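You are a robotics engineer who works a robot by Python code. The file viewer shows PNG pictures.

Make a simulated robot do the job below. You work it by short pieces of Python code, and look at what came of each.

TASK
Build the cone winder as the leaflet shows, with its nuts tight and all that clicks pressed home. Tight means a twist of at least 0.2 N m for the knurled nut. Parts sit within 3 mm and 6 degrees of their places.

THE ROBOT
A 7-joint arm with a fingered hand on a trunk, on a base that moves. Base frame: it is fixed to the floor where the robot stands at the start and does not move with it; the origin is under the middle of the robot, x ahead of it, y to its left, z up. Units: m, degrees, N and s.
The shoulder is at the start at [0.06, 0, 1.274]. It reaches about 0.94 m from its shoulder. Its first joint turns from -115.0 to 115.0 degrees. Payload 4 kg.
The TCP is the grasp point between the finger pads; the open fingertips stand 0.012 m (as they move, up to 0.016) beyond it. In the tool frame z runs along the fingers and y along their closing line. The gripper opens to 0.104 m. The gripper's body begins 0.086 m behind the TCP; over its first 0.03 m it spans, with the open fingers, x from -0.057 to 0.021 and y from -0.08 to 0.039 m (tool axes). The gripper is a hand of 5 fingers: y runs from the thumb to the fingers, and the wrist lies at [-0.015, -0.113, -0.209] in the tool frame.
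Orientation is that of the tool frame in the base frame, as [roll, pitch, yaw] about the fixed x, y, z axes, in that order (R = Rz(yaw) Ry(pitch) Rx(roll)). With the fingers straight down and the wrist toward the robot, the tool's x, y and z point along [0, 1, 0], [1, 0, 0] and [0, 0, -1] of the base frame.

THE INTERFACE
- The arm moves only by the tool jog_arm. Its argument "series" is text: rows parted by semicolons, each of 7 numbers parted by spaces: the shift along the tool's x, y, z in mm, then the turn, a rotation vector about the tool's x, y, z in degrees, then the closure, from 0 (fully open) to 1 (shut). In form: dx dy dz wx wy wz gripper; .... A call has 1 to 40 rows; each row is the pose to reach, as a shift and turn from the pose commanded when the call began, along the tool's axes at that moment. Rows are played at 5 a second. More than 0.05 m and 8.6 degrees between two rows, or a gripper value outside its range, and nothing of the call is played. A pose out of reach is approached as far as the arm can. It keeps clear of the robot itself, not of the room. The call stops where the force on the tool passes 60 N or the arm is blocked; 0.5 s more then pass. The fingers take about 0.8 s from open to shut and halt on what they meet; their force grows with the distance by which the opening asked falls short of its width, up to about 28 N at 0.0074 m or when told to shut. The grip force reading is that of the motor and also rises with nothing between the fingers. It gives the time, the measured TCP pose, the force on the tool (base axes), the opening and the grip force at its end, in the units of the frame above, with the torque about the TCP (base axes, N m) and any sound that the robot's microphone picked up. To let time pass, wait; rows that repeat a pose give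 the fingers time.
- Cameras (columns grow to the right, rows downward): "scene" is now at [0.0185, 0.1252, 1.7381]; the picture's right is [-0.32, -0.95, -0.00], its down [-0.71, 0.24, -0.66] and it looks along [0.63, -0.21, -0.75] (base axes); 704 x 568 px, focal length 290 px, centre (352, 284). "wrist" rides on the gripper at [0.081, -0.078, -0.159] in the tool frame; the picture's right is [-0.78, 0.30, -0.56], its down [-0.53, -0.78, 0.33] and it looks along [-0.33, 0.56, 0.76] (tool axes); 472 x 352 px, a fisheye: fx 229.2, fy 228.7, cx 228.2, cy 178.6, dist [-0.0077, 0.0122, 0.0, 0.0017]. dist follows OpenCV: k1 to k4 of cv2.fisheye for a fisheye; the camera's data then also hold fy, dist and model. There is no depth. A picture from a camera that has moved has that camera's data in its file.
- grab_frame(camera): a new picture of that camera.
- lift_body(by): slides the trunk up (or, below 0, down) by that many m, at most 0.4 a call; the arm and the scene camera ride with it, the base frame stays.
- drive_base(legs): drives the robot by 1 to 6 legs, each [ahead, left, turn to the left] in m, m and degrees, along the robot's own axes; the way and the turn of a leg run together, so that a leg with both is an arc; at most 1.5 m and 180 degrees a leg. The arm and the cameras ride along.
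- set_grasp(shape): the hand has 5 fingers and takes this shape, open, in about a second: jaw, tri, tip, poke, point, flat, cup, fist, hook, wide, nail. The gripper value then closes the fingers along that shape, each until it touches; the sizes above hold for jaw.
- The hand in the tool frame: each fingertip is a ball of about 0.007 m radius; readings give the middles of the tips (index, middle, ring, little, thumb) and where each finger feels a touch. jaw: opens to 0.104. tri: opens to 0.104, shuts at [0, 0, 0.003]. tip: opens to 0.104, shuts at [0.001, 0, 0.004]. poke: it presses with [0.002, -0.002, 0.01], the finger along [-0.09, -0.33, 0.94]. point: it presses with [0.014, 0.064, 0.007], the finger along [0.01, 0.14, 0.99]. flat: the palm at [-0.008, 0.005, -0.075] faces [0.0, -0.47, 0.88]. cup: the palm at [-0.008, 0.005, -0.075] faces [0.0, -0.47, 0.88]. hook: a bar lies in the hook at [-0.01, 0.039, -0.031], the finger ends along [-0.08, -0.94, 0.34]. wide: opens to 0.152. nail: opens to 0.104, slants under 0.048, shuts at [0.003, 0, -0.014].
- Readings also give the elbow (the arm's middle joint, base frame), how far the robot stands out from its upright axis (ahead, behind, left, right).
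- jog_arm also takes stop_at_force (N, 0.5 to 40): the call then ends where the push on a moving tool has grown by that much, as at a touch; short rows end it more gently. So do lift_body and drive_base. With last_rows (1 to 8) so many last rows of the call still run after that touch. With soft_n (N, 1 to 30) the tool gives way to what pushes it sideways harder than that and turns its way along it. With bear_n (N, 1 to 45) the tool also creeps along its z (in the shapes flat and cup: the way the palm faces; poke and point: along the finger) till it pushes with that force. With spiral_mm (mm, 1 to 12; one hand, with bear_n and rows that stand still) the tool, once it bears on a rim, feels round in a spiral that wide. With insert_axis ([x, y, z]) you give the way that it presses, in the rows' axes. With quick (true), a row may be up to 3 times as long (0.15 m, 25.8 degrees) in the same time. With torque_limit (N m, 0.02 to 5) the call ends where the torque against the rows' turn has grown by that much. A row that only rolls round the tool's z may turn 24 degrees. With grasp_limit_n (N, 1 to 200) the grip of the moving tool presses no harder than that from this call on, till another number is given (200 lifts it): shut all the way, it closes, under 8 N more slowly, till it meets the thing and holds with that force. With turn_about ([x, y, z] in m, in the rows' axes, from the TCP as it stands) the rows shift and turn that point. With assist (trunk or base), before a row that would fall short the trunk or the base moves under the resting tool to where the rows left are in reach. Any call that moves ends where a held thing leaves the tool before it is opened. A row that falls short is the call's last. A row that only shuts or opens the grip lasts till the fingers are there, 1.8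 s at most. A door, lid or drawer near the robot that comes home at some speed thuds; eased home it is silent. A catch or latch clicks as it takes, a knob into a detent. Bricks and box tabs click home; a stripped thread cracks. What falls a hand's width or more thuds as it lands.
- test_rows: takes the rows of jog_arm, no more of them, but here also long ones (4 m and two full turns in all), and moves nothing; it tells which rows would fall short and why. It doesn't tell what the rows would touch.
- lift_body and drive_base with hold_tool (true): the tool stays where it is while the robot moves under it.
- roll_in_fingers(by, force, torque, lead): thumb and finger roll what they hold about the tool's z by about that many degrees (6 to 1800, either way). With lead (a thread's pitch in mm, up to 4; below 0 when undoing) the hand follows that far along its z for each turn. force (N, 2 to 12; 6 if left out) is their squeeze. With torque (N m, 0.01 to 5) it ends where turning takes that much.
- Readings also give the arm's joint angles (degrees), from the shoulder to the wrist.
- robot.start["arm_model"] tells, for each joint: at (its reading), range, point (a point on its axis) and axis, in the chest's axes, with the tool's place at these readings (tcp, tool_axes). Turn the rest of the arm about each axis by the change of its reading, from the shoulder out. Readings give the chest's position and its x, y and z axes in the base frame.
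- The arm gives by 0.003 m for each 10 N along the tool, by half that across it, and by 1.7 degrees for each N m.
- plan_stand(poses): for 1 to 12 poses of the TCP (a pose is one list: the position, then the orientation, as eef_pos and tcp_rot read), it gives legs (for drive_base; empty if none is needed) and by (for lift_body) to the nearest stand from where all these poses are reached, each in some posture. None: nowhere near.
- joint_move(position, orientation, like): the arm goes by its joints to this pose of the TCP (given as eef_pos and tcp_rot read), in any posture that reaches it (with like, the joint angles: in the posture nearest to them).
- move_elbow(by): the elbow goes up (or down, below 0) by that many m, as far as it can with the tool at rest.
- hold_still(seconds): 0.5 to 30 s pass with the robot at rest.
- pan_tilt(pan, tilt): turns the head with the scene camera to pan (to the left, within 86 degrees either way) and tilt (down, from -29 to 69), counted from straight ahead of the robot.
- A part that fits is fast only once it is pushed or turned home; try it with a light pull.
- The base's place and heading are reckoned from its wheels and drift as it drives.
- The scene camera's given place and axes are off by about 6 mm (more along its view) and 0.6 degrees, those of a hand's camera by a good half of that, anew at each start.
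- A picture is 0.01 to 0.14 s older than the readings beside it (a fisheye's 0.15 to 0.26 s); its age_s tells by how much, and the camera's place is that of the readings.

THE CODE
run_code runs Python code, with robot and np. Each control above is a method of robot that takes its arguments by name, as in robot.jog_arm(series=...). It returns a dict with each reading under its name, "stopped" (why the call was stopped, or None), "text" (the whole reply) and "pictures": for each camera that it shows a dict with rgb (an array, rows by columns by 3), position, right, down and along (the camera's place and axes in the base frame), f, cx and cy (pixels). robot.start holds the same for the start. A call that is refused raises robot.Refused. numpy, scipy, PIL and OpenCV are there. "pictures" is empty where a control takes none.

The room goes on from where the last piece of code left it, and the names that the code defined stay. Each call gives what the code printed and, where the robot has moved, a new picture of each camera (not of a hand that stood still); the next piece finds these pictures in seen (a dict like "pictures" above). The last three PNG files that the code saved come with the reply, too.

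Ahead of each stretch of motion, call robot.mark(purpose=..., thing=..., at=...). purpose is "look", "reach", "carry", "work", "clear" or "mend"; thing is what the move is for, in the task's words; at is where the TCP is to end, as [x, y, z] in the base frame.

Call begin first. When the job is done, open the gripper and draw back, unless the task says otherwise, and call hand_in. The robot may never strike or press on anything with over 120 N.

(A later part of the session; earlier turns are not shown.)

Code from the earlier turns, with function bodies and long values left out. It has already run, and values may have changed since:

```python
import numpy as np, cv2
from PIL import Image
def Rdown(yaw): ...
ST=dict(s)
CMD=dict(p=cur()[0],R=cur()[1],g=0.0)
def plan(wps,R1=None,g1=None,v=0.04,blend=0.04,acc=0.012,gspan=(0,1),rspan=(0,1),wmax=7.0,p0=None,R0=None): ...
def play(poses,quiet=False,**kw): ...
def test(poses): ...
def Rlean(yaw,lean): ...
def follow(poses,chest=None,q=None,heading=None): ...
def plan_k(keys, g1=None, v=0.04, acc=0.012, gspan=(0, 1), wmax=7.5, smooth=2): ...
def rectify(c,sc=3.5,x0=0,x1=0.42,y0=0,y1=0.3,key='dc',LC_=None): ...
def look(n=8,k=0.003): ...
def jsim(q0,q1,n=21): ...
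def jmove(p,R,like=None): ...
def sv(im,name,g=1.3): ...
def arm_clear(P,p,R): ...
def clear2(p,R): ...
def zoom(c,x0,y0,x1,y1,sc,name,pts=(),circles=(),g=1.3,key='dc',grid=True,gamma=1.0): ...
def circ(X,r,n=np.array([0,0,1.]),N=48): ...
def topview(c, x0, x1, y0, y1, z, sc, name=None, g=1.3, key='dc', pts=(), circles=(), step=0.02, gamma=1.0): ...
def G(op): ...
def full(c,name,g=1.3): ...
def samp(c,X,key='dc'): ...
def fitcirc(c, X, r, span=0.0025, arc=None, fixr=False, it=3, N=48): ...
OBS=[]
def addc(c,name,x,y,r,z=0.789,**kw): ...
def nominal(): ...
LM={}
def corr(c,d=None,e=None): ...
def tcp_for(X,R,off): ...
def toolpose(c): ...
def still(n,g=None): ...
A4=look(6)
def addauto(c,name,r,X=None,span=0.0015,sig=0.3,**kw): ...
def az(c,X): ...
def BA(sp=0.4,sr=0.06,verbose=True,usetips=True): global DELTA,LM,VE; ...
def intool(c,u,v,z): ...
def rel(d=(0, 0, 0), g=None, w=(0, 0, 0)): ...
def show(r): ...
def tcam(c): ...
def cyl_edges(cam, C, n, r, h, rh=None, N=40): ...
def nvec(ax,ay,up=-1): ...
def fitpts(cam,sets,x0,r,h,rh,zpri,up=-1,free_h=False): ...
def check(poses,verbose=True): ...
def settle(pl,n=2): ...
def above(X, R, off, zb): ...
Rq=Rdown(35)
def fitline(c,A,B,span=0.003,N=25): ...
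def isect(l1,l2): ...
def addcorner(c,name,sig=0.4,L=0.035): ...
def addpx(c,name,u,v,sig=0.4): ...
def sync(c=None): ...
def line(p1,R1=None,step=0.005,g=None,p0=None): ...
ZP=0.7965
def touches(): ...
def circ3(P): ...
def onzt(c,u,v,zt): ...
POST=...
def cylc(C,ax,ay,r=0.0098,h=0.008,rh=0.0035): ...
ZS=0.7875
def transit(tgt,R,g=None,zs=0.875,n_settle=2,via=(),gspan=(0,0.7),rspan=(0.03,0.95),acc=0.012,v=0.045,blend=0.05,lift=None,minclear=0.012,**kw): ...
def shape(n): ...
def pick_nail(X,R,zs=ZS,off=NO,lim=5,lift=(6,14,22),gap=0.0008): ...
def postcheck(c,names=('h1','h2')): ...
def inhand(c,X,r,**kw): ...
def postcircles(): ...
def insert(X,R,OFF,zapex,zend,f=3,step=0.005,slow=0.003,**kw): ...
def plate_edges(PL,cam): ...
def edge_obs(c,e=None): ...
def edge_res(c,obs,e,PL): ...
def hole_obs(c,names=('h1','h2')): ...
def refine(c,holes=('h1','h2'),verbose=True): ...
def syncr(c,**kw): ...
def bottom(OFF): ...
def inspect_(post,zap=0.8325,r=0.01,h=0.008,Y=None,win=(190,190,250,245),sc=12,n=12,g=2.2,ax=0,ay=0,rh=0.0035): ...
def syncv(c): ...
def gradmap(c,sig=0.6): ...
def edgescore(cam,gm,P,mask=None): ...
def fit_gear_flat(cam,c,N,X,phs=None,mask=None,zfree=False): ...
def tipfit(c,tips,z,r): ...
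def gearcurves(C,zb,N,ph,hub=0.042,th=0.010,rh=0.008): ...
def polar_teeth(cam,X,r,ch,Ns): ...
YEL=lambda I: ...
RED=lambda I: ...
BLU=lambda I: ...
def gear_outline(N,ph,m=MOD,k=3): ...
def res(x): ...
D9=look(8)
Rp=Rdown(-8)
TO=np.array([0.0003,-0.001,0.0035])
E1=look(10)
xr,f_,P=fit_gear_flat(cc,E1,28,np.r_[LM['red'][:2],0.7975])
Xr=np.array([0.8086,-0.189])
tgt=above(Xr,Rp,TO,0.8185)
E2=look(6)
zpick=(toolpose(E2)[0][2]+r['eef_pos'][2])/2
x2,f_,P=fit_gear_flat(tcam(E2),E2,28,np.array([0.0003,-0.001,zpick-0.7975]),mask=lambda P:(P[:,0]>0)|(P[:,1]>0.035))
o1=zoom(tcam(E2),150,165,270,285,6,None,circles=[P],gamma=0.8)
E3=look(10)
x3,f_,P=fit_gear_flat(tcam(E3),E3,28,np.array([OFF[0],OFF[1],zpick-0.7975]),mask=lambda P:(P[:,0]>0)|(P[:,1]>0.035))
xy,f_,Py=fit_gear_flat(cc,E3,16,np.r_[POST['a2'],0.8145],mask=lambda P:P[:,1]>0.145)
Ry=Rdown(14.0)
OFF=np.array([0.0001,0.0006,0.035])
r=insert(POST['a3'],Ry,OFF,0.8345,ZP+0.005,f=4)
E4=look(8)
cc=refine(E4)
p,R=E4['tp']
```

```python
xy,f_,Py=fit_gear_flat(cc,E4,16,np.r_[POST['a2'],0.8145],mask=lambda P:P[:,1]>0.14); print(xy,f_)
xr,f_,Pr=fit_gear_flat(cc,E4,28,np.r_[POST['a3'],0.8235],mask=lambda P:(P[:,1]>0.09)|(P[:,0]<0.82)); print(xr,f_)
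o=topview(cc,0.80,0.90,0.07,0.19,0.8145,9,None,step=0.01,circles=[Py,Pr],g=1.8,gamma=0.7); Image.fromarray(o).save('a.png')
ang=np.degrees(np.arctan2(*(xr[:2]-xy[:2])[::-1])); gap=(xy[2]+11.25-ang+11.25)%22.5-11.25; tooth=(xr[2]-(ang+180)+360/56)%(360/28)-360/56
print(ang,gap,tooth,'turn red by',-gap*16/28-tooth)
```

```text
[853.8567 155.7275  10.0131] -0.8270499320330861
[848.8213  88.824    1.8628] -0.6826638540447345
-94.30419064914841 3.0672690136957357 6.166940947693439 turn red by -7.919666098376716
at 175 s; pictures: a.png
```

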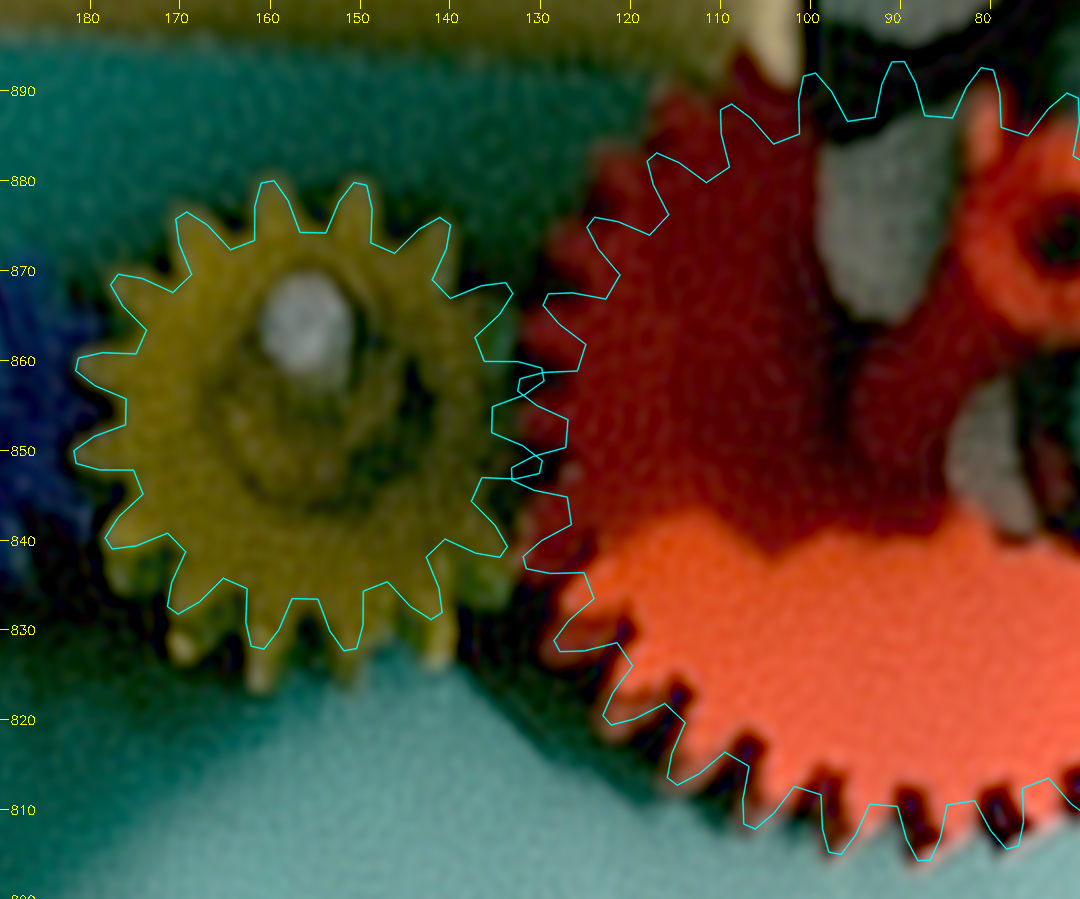

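```python
pl=[rel((0.3,-0.3,-1.5),w=(0,0,-2)),rel((0.3,-0.3,-2),w=(0,0,-4.9)),rel((0.3,-0.3,-2),w=(0,0,-4.9))]+[rel((0.3,-0.3,z),w=(0,0,-4.9)) for z in (0,2,4,6.5,9,11,11)]
r=play(pl,stop_at_force=4); show(r); print(bottom(OFF))
E5=look(8); cc=refine(E5); p,R=E5['tp']; print('post in tool',R.T@(np.r_[POST['a3'],0.8355]-p))
zoom(cc,110,130,280,290,6,'a.png',gamma=0.7,g=1.8);
```

```text
{'stopped': "stopped in row 10: the force on the tool changed by as much as was asked; the commanded pose now lies on the row's line, as far along as the tool got", 'clock': 177.9, 'eef_pos': [0.8478, 0.0888, 0.839], 'tcp_rot': [179.9, 0.1, 108.8], 'contact_force': [-0.8, 1.7, -0.2], 'torque': [0.0, 0.02, -0.02], 'opening': 0.0072, 'gripper_force': 12.3}
fingertips: [[0.0091, 0.0103, 0.005], [-0.0094, 0.0096, 0.0042], [-0.0245, -0.0045, -0.0658], [-0.0378, -0.0058, -0.0718], [0.0004, -0.0127, 0.0034]]
touch: [[0.0062, 0.0072, 0.0043], [-0.0047, 0.0076, 0.0046], -, -, [-0.0009, -0.0088, 0.0033]]
joint angles: [-5.0, 69.5, 11.6, 66.9, -6.4, 7.8, -10.7]
stopped in row 10: the force on the tool changed by as much as was asked; the commanded pose now lies on the row's line, as far along as the tool got
0.8040009792785766
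refine [26  0 27 16] 2 [ 1.02  0.49 -0.29 -0.08  0.18  0.09] rms 0.19 tcp shift [ 0.6  0.4 -0.6]
post in tool [0.0006 0.0004 0.0043]
at 178 s; pictures: scene, wrist, a.png
```

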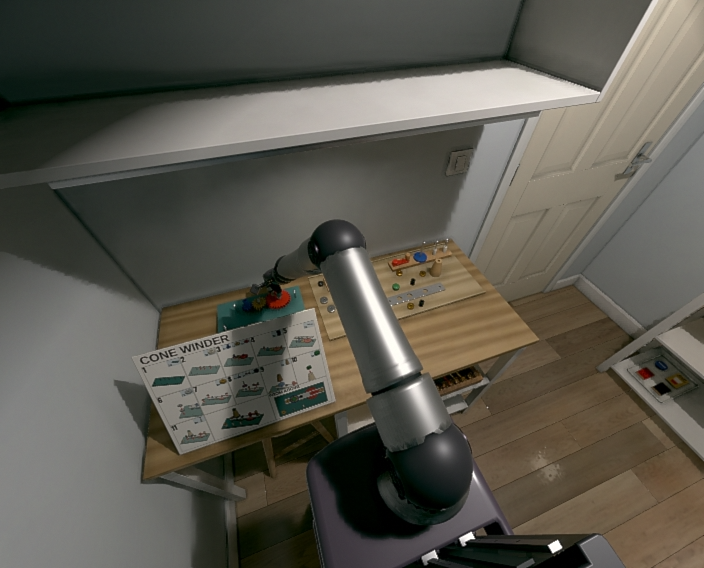

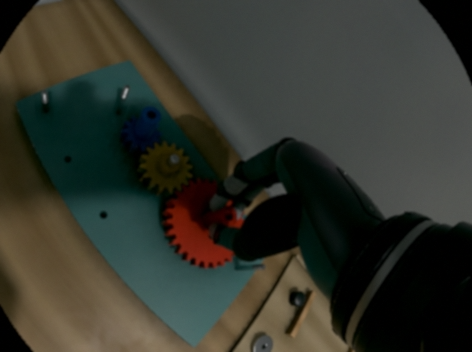

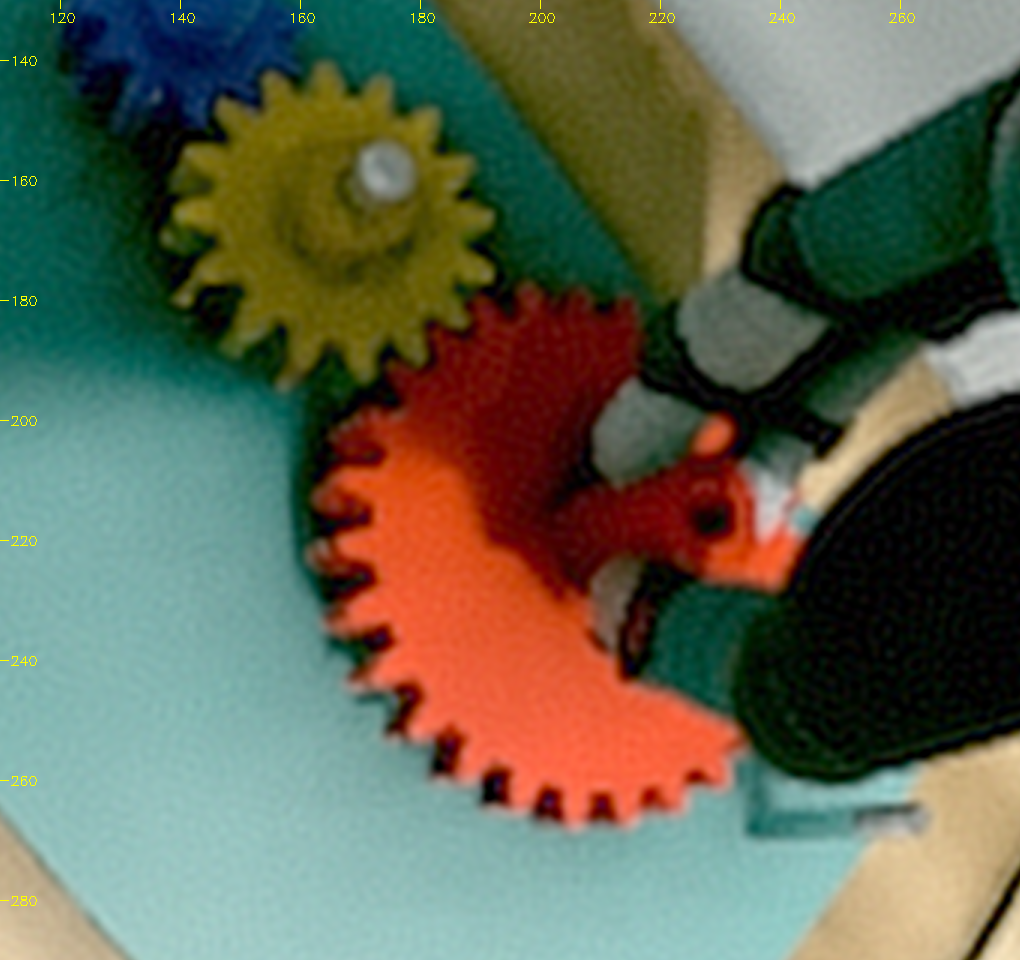

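```python
syncr(E5)
robot.mark(purpose='clear',thing='red gear',at=(CMD['p']+[0,0,0.04]).tolist())
r=play([rel((0,0,0),G(0.018)),rel((0,0,0),G(0.028))],quiet=True)
Rp=Rdown(-30); Xs=LM['sp1']; TO=np.array([0.0003,0.0003,0.0035])
robot.mark(purpose='reach',thing='black spacer',at=above(Xs,Rp,TO,0.802).tolist())
r=transit(above(Xs,Rp,TO,0.835),Rp,G(0.03),zs=0.878,blend=0.02,rspan=(0.1,0.95))
F1=look(8)
for n,r_ in (('sp1',3.6),('bh3',9.2),('bh2',9.2),('bh1',2.8),('n1',2.6)): addauto(F1,n,r_,span=0.002,X=LM.get(n,{'bh2':np.array([.6945,-.3287,.792]),'bh1':np.array([.697,-.289,.792])}.get(n)))
BA(verbose=['sp1','bh1','bh2','bh3','bh4','bh5','n1']); cc=corr(F1,None,VE[id(F1)])
zoom(cc,40,90,290,330,5,'a.png',circles=[circ(LM['sp1'],0.008),circ(LM['sp1foot'],0.008)],gamma=0.8);
```

```text
refine [26  0 27 16] 2 [ 1.02  0.49 -0.29 -0.08  0.18  0.09] rms 0.19 tcp shift [ 0.6  0.4 -0.6]
rows 16 leaflet clear 0.072 ik err 0.0000 q [35. 68.  6. 70. -1.  6. -8.]
{'stopped': None, 'clock': 183.9, 'eef_pos': [0.7425, -0.4136, 0.8342], 'tcp_rot': [-180.0, -0.3, 60.2], 'contact_force': [-0.3, -1.1, -0.2], 'torque': [0.0, 0.04, 0.01], 'opening': 0.029, 'gripper_force': 0.1}
[35.6, 68.7, 6.1, 69.2, -1.2, 5.5, -7.6]
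sp1 [ 0.6 -0.5] 6.4 0.28 | bh3 [-0.7  1.4] 9.44 0.09 | bh2 [-1.6  1.5] 9.51 0.07 | bh1 [-2.1  1.7] 3.24 0.04 | n1 [-0.3  2. ] 2.6 0.13 | delta [ 2.28  2.31 -5.07  0.1  -0.22  0.05] +- [0.45 0.48 0.47 0.11 0.12 0.07] rms 0.22 tips [ 0.11 -0.45]
view err [[-0.1   0.29  0.05  0.01 -0.01 -0.08]
 [ 0.33 -0.13  0.07 -0.01 -0.02  0.01]
 [-0.9  -0.92 -0.07 -0.06  0.06 -0.01]
 [ 0.15 -0.5  -0.06 -0.03 -0.02 -0.02]]
bh1 [ 695.2 -288.   793.2] [0.4 0.5 1.4] 0.02 2
bh2 [ 693.2 -327.7  793.4] [0.4 0.6 1.5] 0.01 2
bh3 [ 691.4 -370.3  792. ] [0.4 0.4 0.9] 0.5 4
bh4 [ 688.1 -436.7  792.2] [0.4 0.4 0.9] 0.17 5
bh5 [ 684.7 -498.   794.7] [0.7 1.5 3.2] 0.09 3
n1 [ 805.6 -387.7  800.1] [0.7 0.5 0.8] 0.53 4
sp1 [ 742.1 -411.9  810.8] [0.5 0.4 0.8] 0.88 4
at 184 s; pictures: scene, wrist, a.png
```

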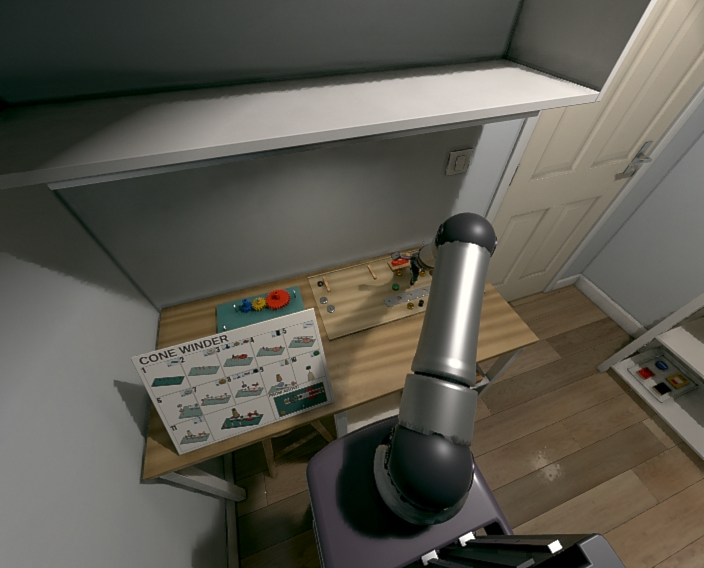

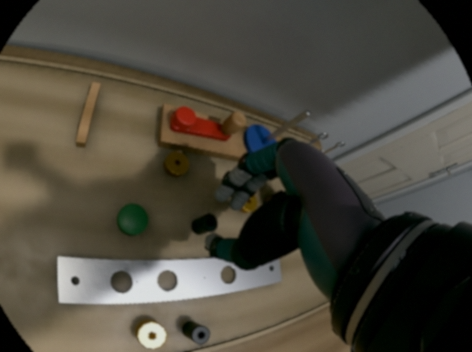

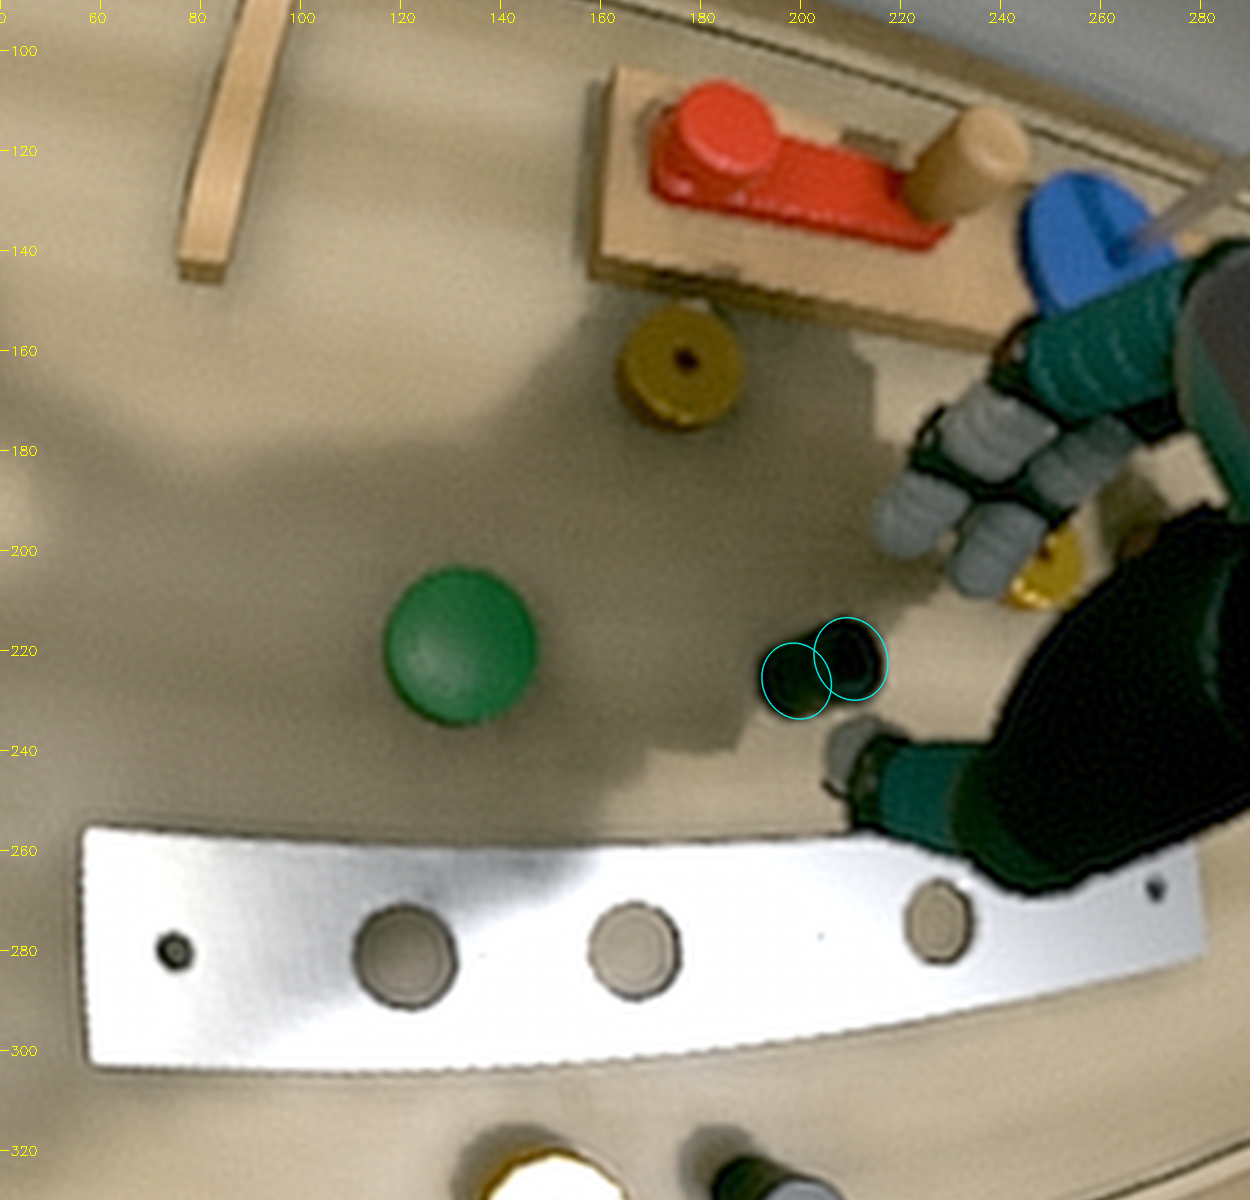

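```python
OBS[:]=[o for o in OBS if not(o[0] is F1 and o[1]=='sp1')]
def pick_tri(X,R,zc,lim=8,off=TO):
    tgt=above(X,R,off,zc)
    r=play(plan([tgt+[0,0,0.02],tgt],R,acc=0.007,blend=0.01)+[(tgt,R,CMD['g'])]+[(tgt,R,1.0)]*3,grasp_limit_n=lim); show(r); return r
def tcenter():
    t=[x for x in (ST.get('touch') or []) if x]
    if len(t)==3: c,r_=circ3(t); print('touch centre',(c*1e3).round(1),round(r_*1e3,1)); return c
    if len(t)==2: c=np.mean(t,0); print('touch mid',(c*1e3).round(1)); return c[:2]
syncv(F1); r=pick_tri([0.7421,-0.4117],Rp,0.802); tcenter(); zpick=r['eef_pos'][2]
OFF=np.array([0.0003,0.0,zpick-ZS])
robot.mark(purpose='carry',thing='black spacer',at=above(POST['s1'],Rq,OFF,ZP).tolist())
r=transit(above(POST['s1'],Rq,OFF,0.853),Rq,zs=0.885,acc=0.008,blend=0.025,rspan=(0.1,0.95),via=[[0.81,-0.04,0.885]]); show(r); tcenter()
F2=inspect_('s1',zap=0.837,r=0.008,h=0.022,Y=[0.3,0,(zpick-0.8095)*1e3],win=(170,185,250,255),sc=9)
```

```text
{'stopped': None, 'clock': 186.9, 'eef_pos': [0.741, -0.4123, 0.8075], 'tcp_rot': [-180.0, -0.3, 60.2], 'contact_force': [-0.4, -0.3, -0.1], 'torque': [-0.02, -0.07, 0.03], 'opening': 0.0096, 'gripper_force': 5.5}
mean force: [-0.05, -0.05, 0.15]
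fingertips: [[0.0092, 0.0111, 0.0035], [-0.0082, 0.0122, 0.0044], [-0.0251, -0.007, -0.0627], [-0.0358, -0.007, -0.0689], [-0.0002, -0.0129, 0.003]]
touch: [[0.005, 0.0075, 0.0043], [-0.0053, 0.0068, 0.0041], -, -, [0.0023, -0.0079, 0.0029]]
joint angles: [35.5, 72.0, 6.1, 67.6, -1.3, 3.9, -7.7]
touch centre [0.3 0.4] 8.5
rows 22 leaflet clear 0.082 ik err 0.0001 q [-14.  75.  19.  49. -11.  22. -16.]
{'stopped': None, 'clock': 192.7, 'eef_pos': [0.8593, 0.2385, 0.875], 'tcp_rot': [-179.9, 0.0, 125.0], 'contact_force': [-0.1, 0.1, -0.2], 'torque': [0.01, -0.01, 0.0], 'opening': 0.0095, 'gripper_force': 5.8}
[-14.2, 74.3, 19.2, 50.1, -10.5, 21.9, -16.1]
mean force: [0.08, -0.03, -0.11]
fingertips: [[0.0092, 0.0111, 0.0035], [-0.0092, 0.0126, 0.0038], [-0.0253, -0.0051, -0.0648], [-0.037, -0.0064, -0.0698], [0.0016, -0.0126, 0.0026]]
touch: [[0.0056, 0.0079, 0.0042], [-0.0057, 0.0083, 0.0043], -, -, [0.0028, -0.0067, 0.0023]]
joint angles: [-14.2, 74.3, 19.2, 50.1, -10.5, 21.9, -16.1]
touch centre [-0.3  1.5] 8.7
refine [17  0 12  0] 2 [-0.16  0.27  0.47 -0.12 -0.1  -0.04] rms 0.20 tcp shift [ 0.1 -0.2  0.7]
post in tool [-0.9 -0.7 37.6]
at 193 s; pictures: scene, wrist, a.png
```

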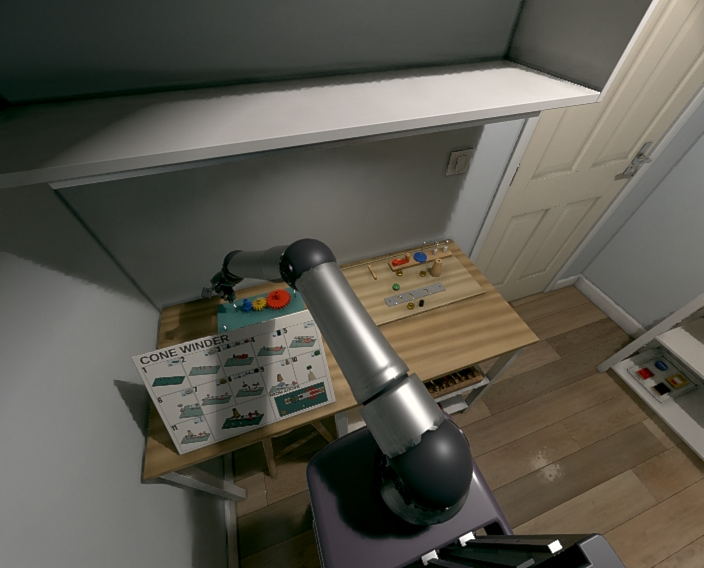

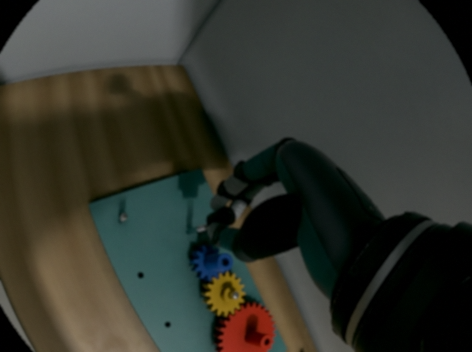

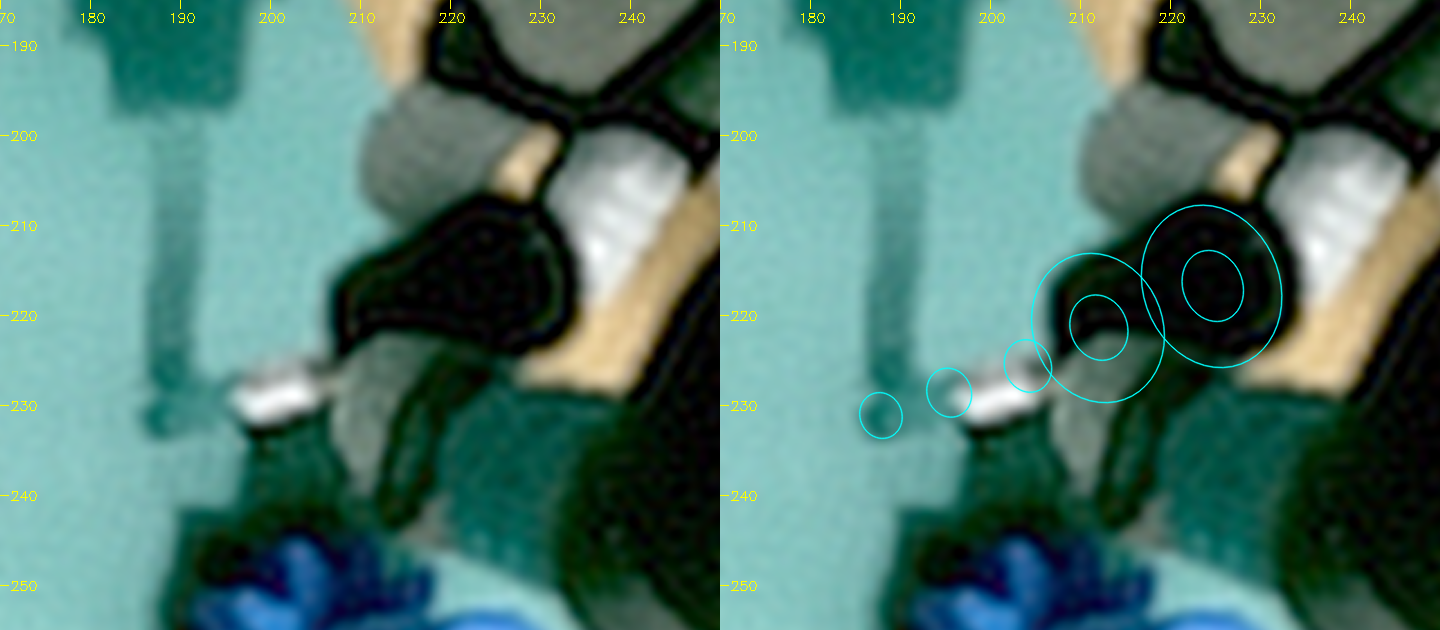

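```python
syncr(F2); OFF=np.array([-0.0004,0.001,0.019])
r=insert(POST['s1'],Rq,OFF,0.839,ZP-0.002,f=3.5)
F3=inspect_('s1',zap=0.837,r=0.008,h=0.022,Y=[-0.4,1,-3],win=(170,185,250,255),sc=9,n=6)
```

```text
refine [17  0 12  0] 2 [-0.16  0.27  0.47 -0.12 -0.1  -0.04] rms 0.20 tcp shift [ 0.1 -0.2  0.7]
{'stopped': None, 'clock': 196.4, 'eef_pos': [0.8588, 0.2363, 0.8149], 'tcp_rot': [-179.9, 0.0, 125.0], 'contact_force': [-0.3, -0.2, 1.8], 'torque': [-0.02, 0.0, -0.02], 'opening': 0.0093, 'gripper_force': 6.1}
bottom z 0.7959
fingertips: [[0.0077, 0.0105, 0.0033], [-0.0092, 0.0126, 0.0038], [-0.0253, -0.0051, -0.0648], [-0.037, -0.0064, -0.0698], [0.0001, -0.0129, 0.003]]
touch: [[0.0036, 0.0084, 0.0043], [-0.0051, 0.0079, 0.0038], -, -, [0.0006, -0.0087, 0.0028]]
joint angles: [-14.5, 81.7, 19.6, 45.9, -10.8, 18.9, -17.9]
refine [7 0 0 0] 2 [-1.36  0.98  2.28  0.    0.   -0.03] rms 0.19 tcp shift [-1.4  0.9  2.3]
post in tool [ -0.6   1.7 -19.7]
at 196 s; pictures: scene, wrist, a.png
```

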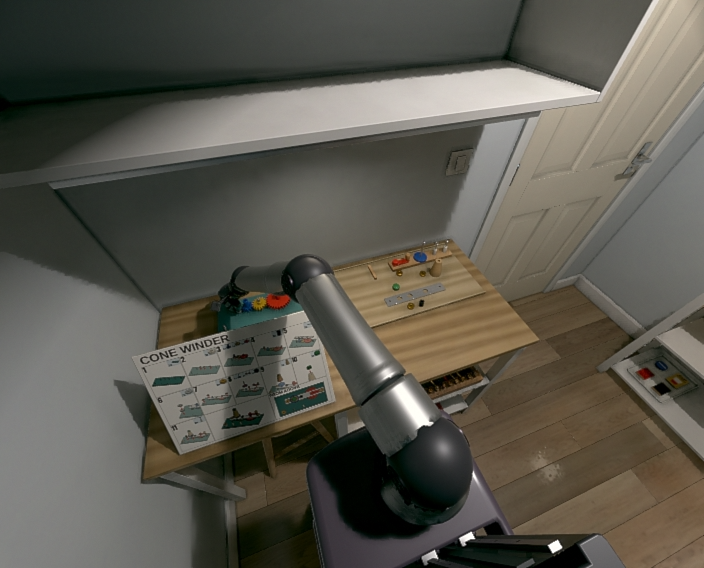

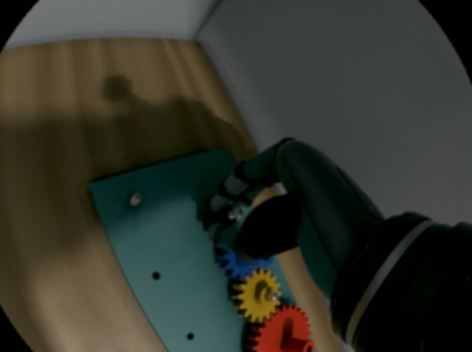

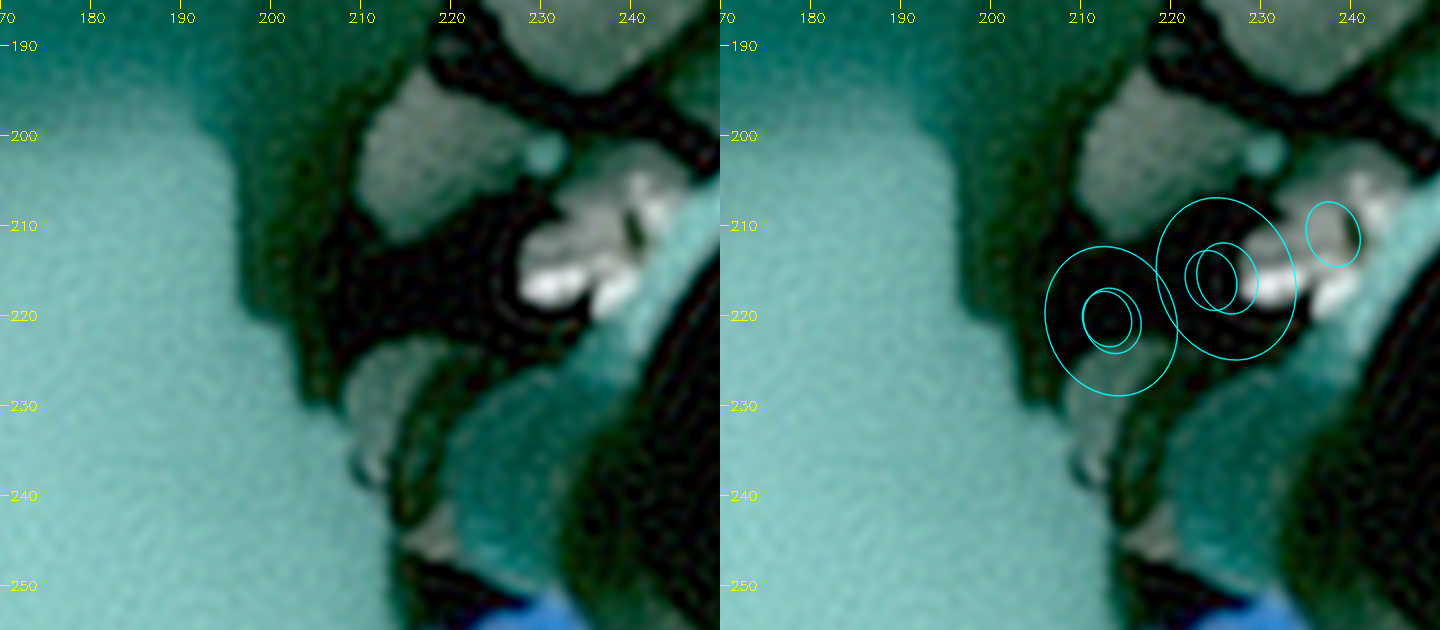

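```python
sync()
robot.mark(purpose='clear',thing='black spacer',at=(CMD['p']+[0,0,0.06]).tolist())
r=play([rel((0,0,0),G(0.016)),rel((0,0,0),G(0.022))],quiet=True)
Rp=Rdown(-35); Xs=LM['sp2']
robot.mark(purpose='reach',thing='black spacer',at=above(Xs,Rp,TO,0.802).tolist())
r=transit(above(Xs,Rp,TO,0.835),Rp,G(0.029),zs=0.882,blend=0.02,gspan=(0.15,0.7),rspan=(0.1,0.95),via=[[0.80,-0.06,0.882]])
F4=look(8); cc=corr(F4); a=az(cc,LM['sp2']); X,rr,e=fitcirc(cc,LM['sp2'],0.008,arc=(a+100,a+260),fixr=True,span=0.002); print(X,LM['sp2'],e)
X2,rr,e=fitcirc(cc,np.r_[LM['sp2'][:2],ZS],0.008,arc=(a-80,a+80),fixr=True,span=0.002); print(X2,e)
zoom(cc,130,160,270,290,7,'a.png',circles=[circ(X,0.008),circ(X2,0.008)],gamma=0.8);
```

```text
rows 20 leaflet clear 0.054 ik err 0.0000 q [39. 59.  4. 94. -3. -9. -3.]
{'stopped': None, 'clock': 203.3, 'eef_pos': [0.6395, -0.3884, 0.838], 'tcp_rot': [-179.7, -0.2, 55.2], 'contact_force': [0.3, 0.7, 0.3], 'torque': [-0.01, 0.0, -0.01], 'opening': 0.0282, 'gripper_force': 0.1}
[39.3, 58.9, 4.6, 93.2, -3.0, -8.6, -3.7]
[ 0.6386 -0.3869  0.8095] [ 0.6384 -0.3876  0.8095] 0.11579234497114856
[ 0.6384 -0.3855  0.7875] 0.09075040761470725
at 203 s; pictures: scene, wrist, a.png
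```

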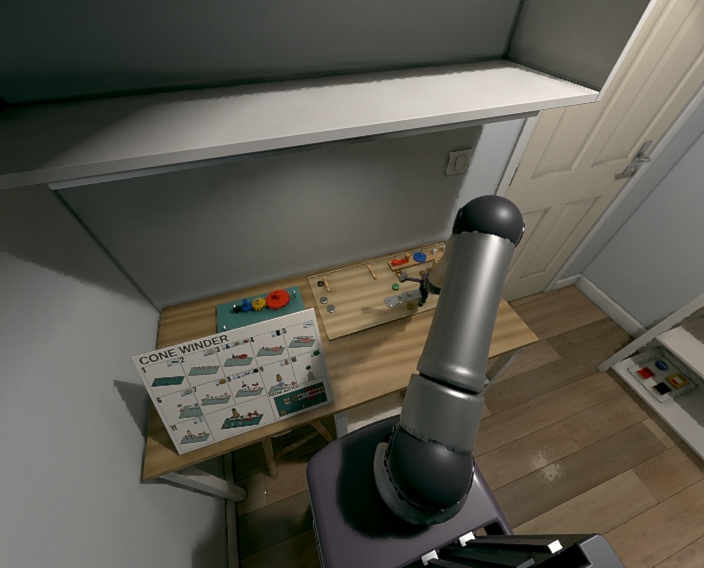

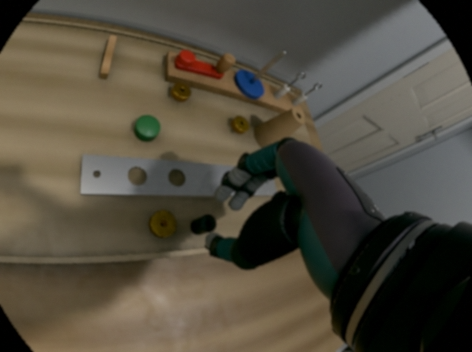

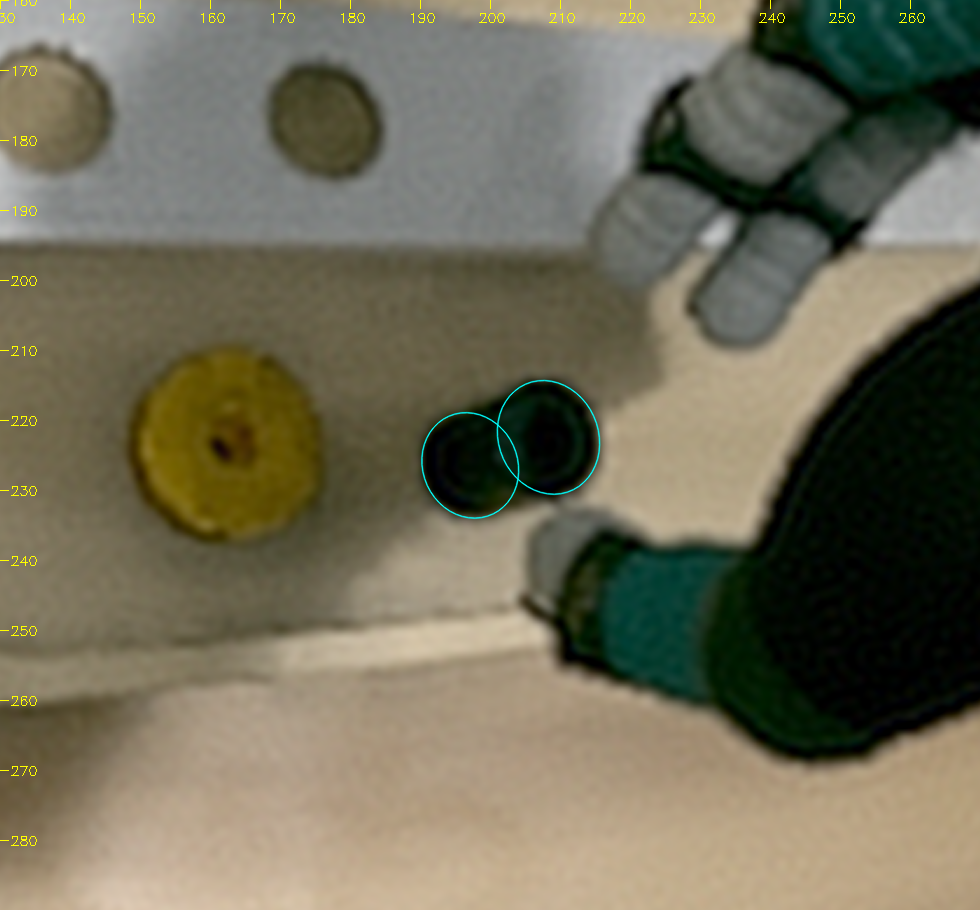

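```python
sync(F4); r=pick_tri((X+X2)/2,Rp,0.802); tcenter(); zpick=r['eef_pos'][2]
OFF=np.array([0.0,0.0005,zpick-ZS]); Ry=Rdown(-15)
robot.mark(purpose='carry',thing='black spacer',at=above(POST['s2'],Ry,OFF,ZP).tolist())
r=transit(above(POST['s2'],Ry,OFF,0.853),Ry,zs=0.876,acc=0.008,blend=0.025,rspan=(0.1,0.95),via=[[0.80,-0.12,0.876]]); show(r); tcenter()
F5=inspect_('s2',zap=0.837,r=0.008,h=0.022,Y=[0,0.5,(zpick-0.8095)*1e3],win=(170,185,250,255),sc=9)
```

```text
{'stopped': None, 'clock': 206.6, 'eef_pos': [0.639, -0.3873, 0.806], 'tcp_rot': [-179.8, 0.2, 55.2], 'contact_force': [0.2, -0.2, 0.5], 'torque': [0.03, -0.01, 0.0], 'opening': 0.0114, 'gripper_force': 6.7}
mean force: [0.05, 0.03, -0.06]
fingertips: [[0.0098, 0.0114, 0.0044], [-0.0087, 0.0139, 0.0047], [-0.0249, -0.0065, -0.0625], [-0.0359, -0.007, -0.0687], [0.0011, -0.0135, 0.0029]]
touch: [[0.0031, 0.0097, 0.0038], [-0.0063, 0.0082, 0.0036], -, -, [0.0013, -0.0077, 0.0023]]
joint angles: [38.2, 63.2, 3.5, 91.6, -2.6, -11.4, -3.7]
touch centre [-0.4  1.3] 9.1
rows 17 leaflet clear 0.069 ik err 0.0001 q [-28.  67. -27.  72.  21.  12.  16.]
{'stopped': None, 'clock': 211.2, 'eef_pos': [0.844, 0.0288, 0.8699], 'tcp_rot': [179.9, -0.1, 74.9], 'contact_force': [-0.3, -0.1, -0.8], 'torque': [-0.02, 0.0, 0.0], 'opening': 0.0108, 'gripper_force': 8.4}
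[-27.8, 66.6, -26.5, 72.5, 19.3, 11.6, 17.4]
mean force: [0.11, 0.2, -0.24]
fingertips: [[0.0091, 0.0112, 0.0032], [-0.0094, 0.0117, 0.003], [-0.0244, -0.0056, -0.0654], [-0.0372, -0.0047, -0.0698], [0.0006, -0.0131, 0.0038]]
touch: [[0.0041, 0.0085, 0.0035], [-0.0057, 0.008, 0.0031], -, -, [0.0003, -0.0076, 0.003]]
joint angles: [-27.8, 66.6, -26.5, 72.5, 19.3, 11.6, 17.4]
touch centre [-0.4  1.1] 8.7
refine [41 25  0  6] 1 [ 0.74  0.74 -0.24 -0.12  0.16  0.06] rms 0.31 tcp shift [ 0.4  0.5 -0.2]
post in tool [-1.   0.9 33.1]
at 211 s; pictures: scene, wrist, a.png
```

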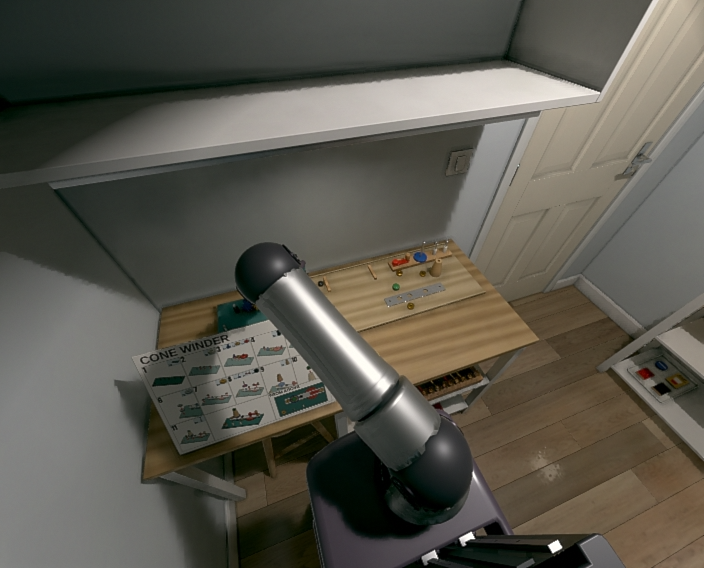

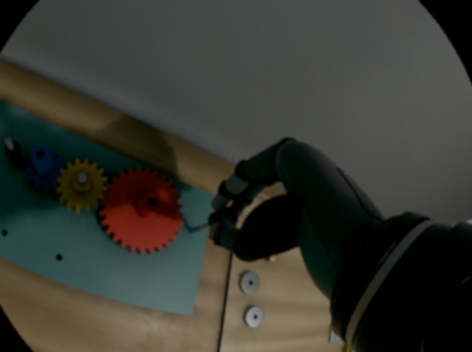

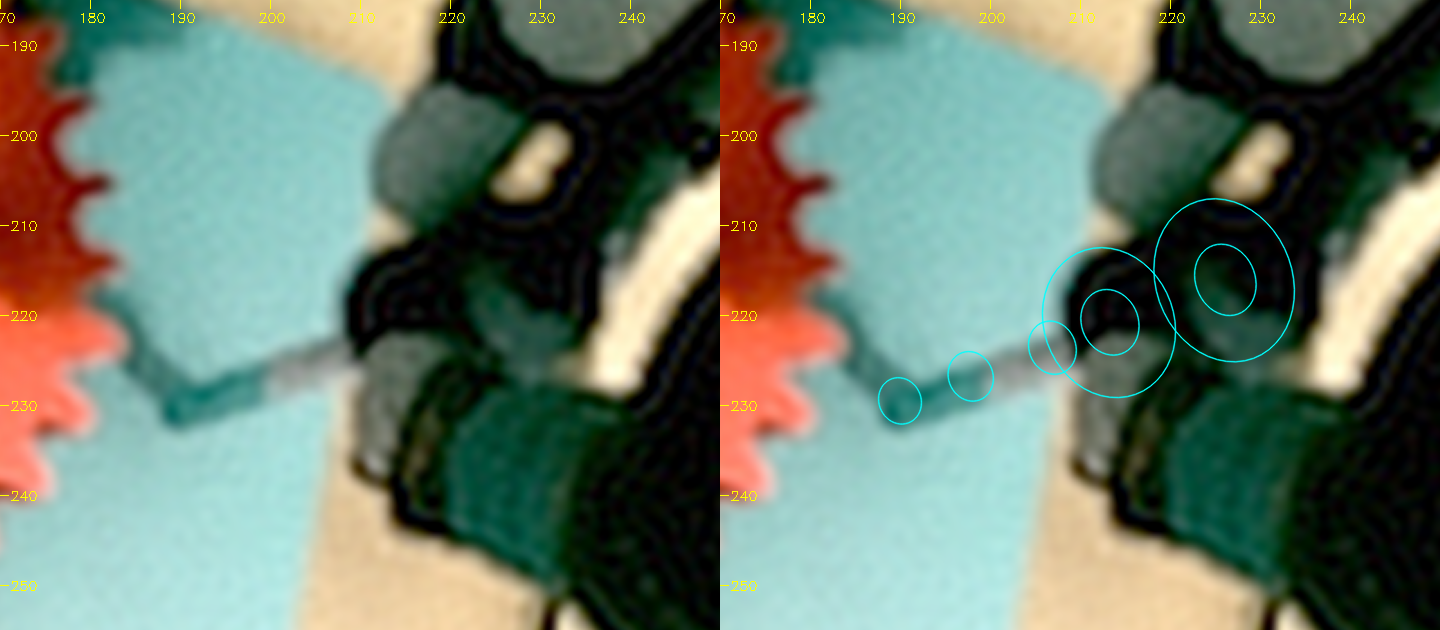

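```python
POST['s2']=np.array([0.8433,0.0275]); syncr(F5); OFF=np.array([-0.0007,0.001,0.018])
r=insert(POST['s2'],Ry,OFF,0.839,ZP-0.002,f=3.5)
F6=inspect_('s2',zap=0.837,r=0.008,h=0.022,Y=[-0.7,1,-4],win=(170,185,250,255),sc=9,n=6)
```

```text
refine [41 25  0  6] 1 [ 0.74  0.74 -0.24 -0.12  0.16  0.06] rms 0.31 tcp shift [ 0.4  0.5 -0.2]
{'stopped': "stopped in row 14: the force on the tool changed by as much as was asked; the commanded pose now lies on the row's line, as far along as the tool got", 'clock': 214.4, 'eef_pos': [0.8413, 0.028, 0.8305], 'tcp_rot': [179.9, -0.2, 74.9], 'contact_force': [1.1, 3.0, -0.8], 'torque': [0.01, -0.05, 0.0], 'opening': 0.012, 'gripper_force': 7.5}
bottom z 0.8125
fingertips: [[0.0087, 0.0127, 0.004], [-0.009, 0.0119, 0.0036], [-0.0244, -0.0056, -0.0654], [-0.0372, -0.0047, -0.0698], [0.0002, -0.0114, 0.0025]]
touch: [[0.0039, 0.0082, 0.0039], [-0.0057, 0.0091, 0.0032], -, -, [0.0004, -0.0058, 0.0032]]
joint angles: [-27.1, 71.2, -25.4, 71.0, 19.7, 8.4, 18.1]
stopped in row 14: the force on the tool changed by as much as was asked; the commanded pose now lies on the row's line, as far along as the tool got
refine [40 19  0  6] 1 [ 0.3   0.52 -1.14 -0.13  0.31  0.12] rms 0.19 tcp shift [-0.4  0.3 -1.2]
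post in tool [-0.2  1.1 -8. ]
at 214 s; pictures: scene, wrist, a.png
```

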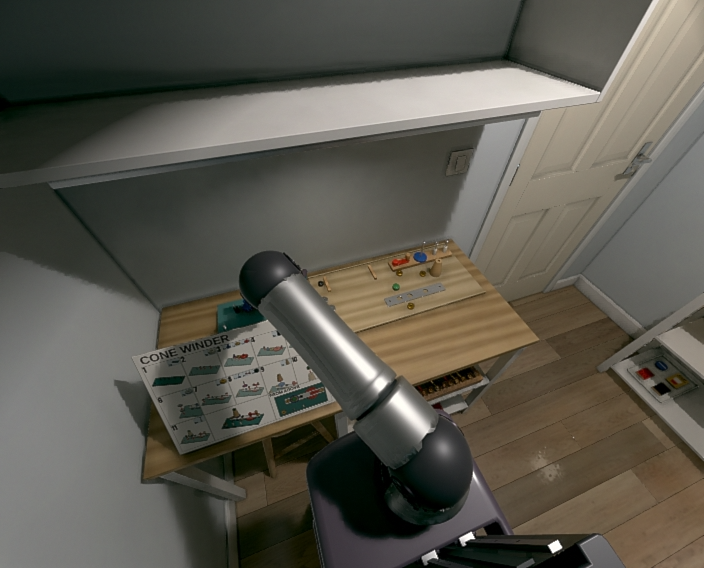

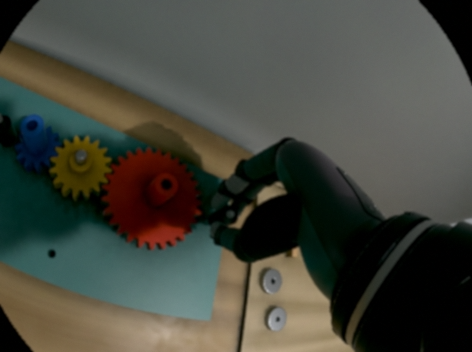

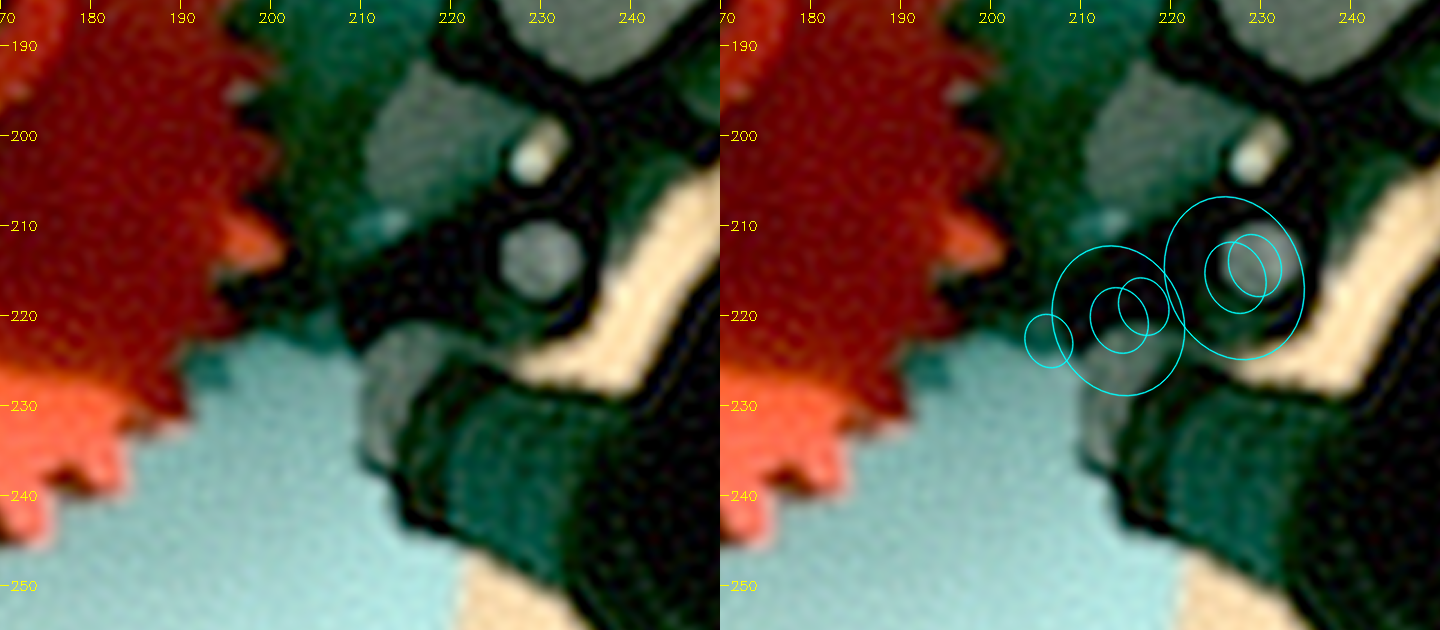

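```python
p1=CMD['p']+[0.0004,0.0009,-0.003]; p3=p1.copy(); p3[2]=ZP+0.018-0.002
r=play([(p1,CMD['R'],1.0)]+line(p3,step=0.005,p0=p1),stop_at_force=4); print(bottom(OFF))
robot.mark(purpose='clear',thing='black spacer',at=(CMD['p']+[0,0,0.06]).tolist())
r=play([rel((0,0,0),G(0.016)),rel((0,0,0),G(0.022))],quiet=True)
# bridge geometry from the earlier views
def bridge_edges(c,z=0.792):
    cc=corr(c,None,VE[id(c)]); a=LM['bh1'].copy(); b=LM['bh4'].copy(); a[2]=b[2]=z; d=(b-a)/np.linalg.norm(b-a); n=np.array([-d[1],d[0],0]); return cc,a,d,n
cc,a,d,n=bridge_edges(F1)
for nm,A,B in (('left end',a-0.016*d-0.015*n,a-0.016*d+0.015*n),('right end',a+0.226*d-0.018*n,a+0.226*d+0.003*n),('back',a+0.019*n,a+0.019*n+0.13*d),('front',a-0.019*n,a-0.019*n+0.2*d)):
    l=fitline(cc,A,B); print(nm,[(round((x-a)@d*1e3,1),round((x-a)@n*1e3,1)) for x in l])
cc=corr(A4,None,VE[id(A4)]); l=fitline(cc,a+0.226*d-0.015*n,a+0.226*d+0.015*n); print('right end',[(round((x-a)@d*1e3,1),round((x-a)@n*1e3,1)) for x in l])
X5,rr,e=fitcirc(cc,a+0.21*d,0.003,span=0.002); print('bh5',(X5-a)@d,(X5-a)@n,rr)
print([(k,round((LM[k]-a)@d*1e3,1)) for k in('bh2','bh3','bh4')],np.degrees(np.arctan2(d[1],d[0]))+90)
```

```text
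{'stopped': None, 'clock': 216.1, 'eef_pos': [0.8436, 0.0285, 0.8122], 'tcp_rot': [179.8, -0.1, 74.9], 'contact_force': [-0.9, 0.6, 0.7], 'torque': [0.0, 0.03, 0.0], 'opening': 0.0091, 'gripper_force': 7.9}
0.7942024059937961
left end [(np.float64(-15.7), np.float64(-15.0)), (np.float64(-15.6), np.float64(15.0))]
right end [(np.float64(225.9), np.float64(-18.0)), (np.float64(225.3), np.float64(3.0))]
back [(np.float64(-0.0), np.float64(19.2)), (np.float64(130.0), np.float64(18.9))]
front [(np.float64(-0.0), np.float64(-19.4)), (np.float64(200.0), np.float64(-20.0))]
right end [(np.float64(226.8), np.float64(-15.0)), (np.float64(226.9), np.float64(15.0))]
bh5 0.21145887317659315 2.656461964001917e-06 0.0032088802829724353
[('bh2', np.float64(39.7)), ('bh3', np.float64(82.4)), ('bh4', np.float64(148.9))] -2.702754860631316
at 218 s; pictures: scene, wrist
```

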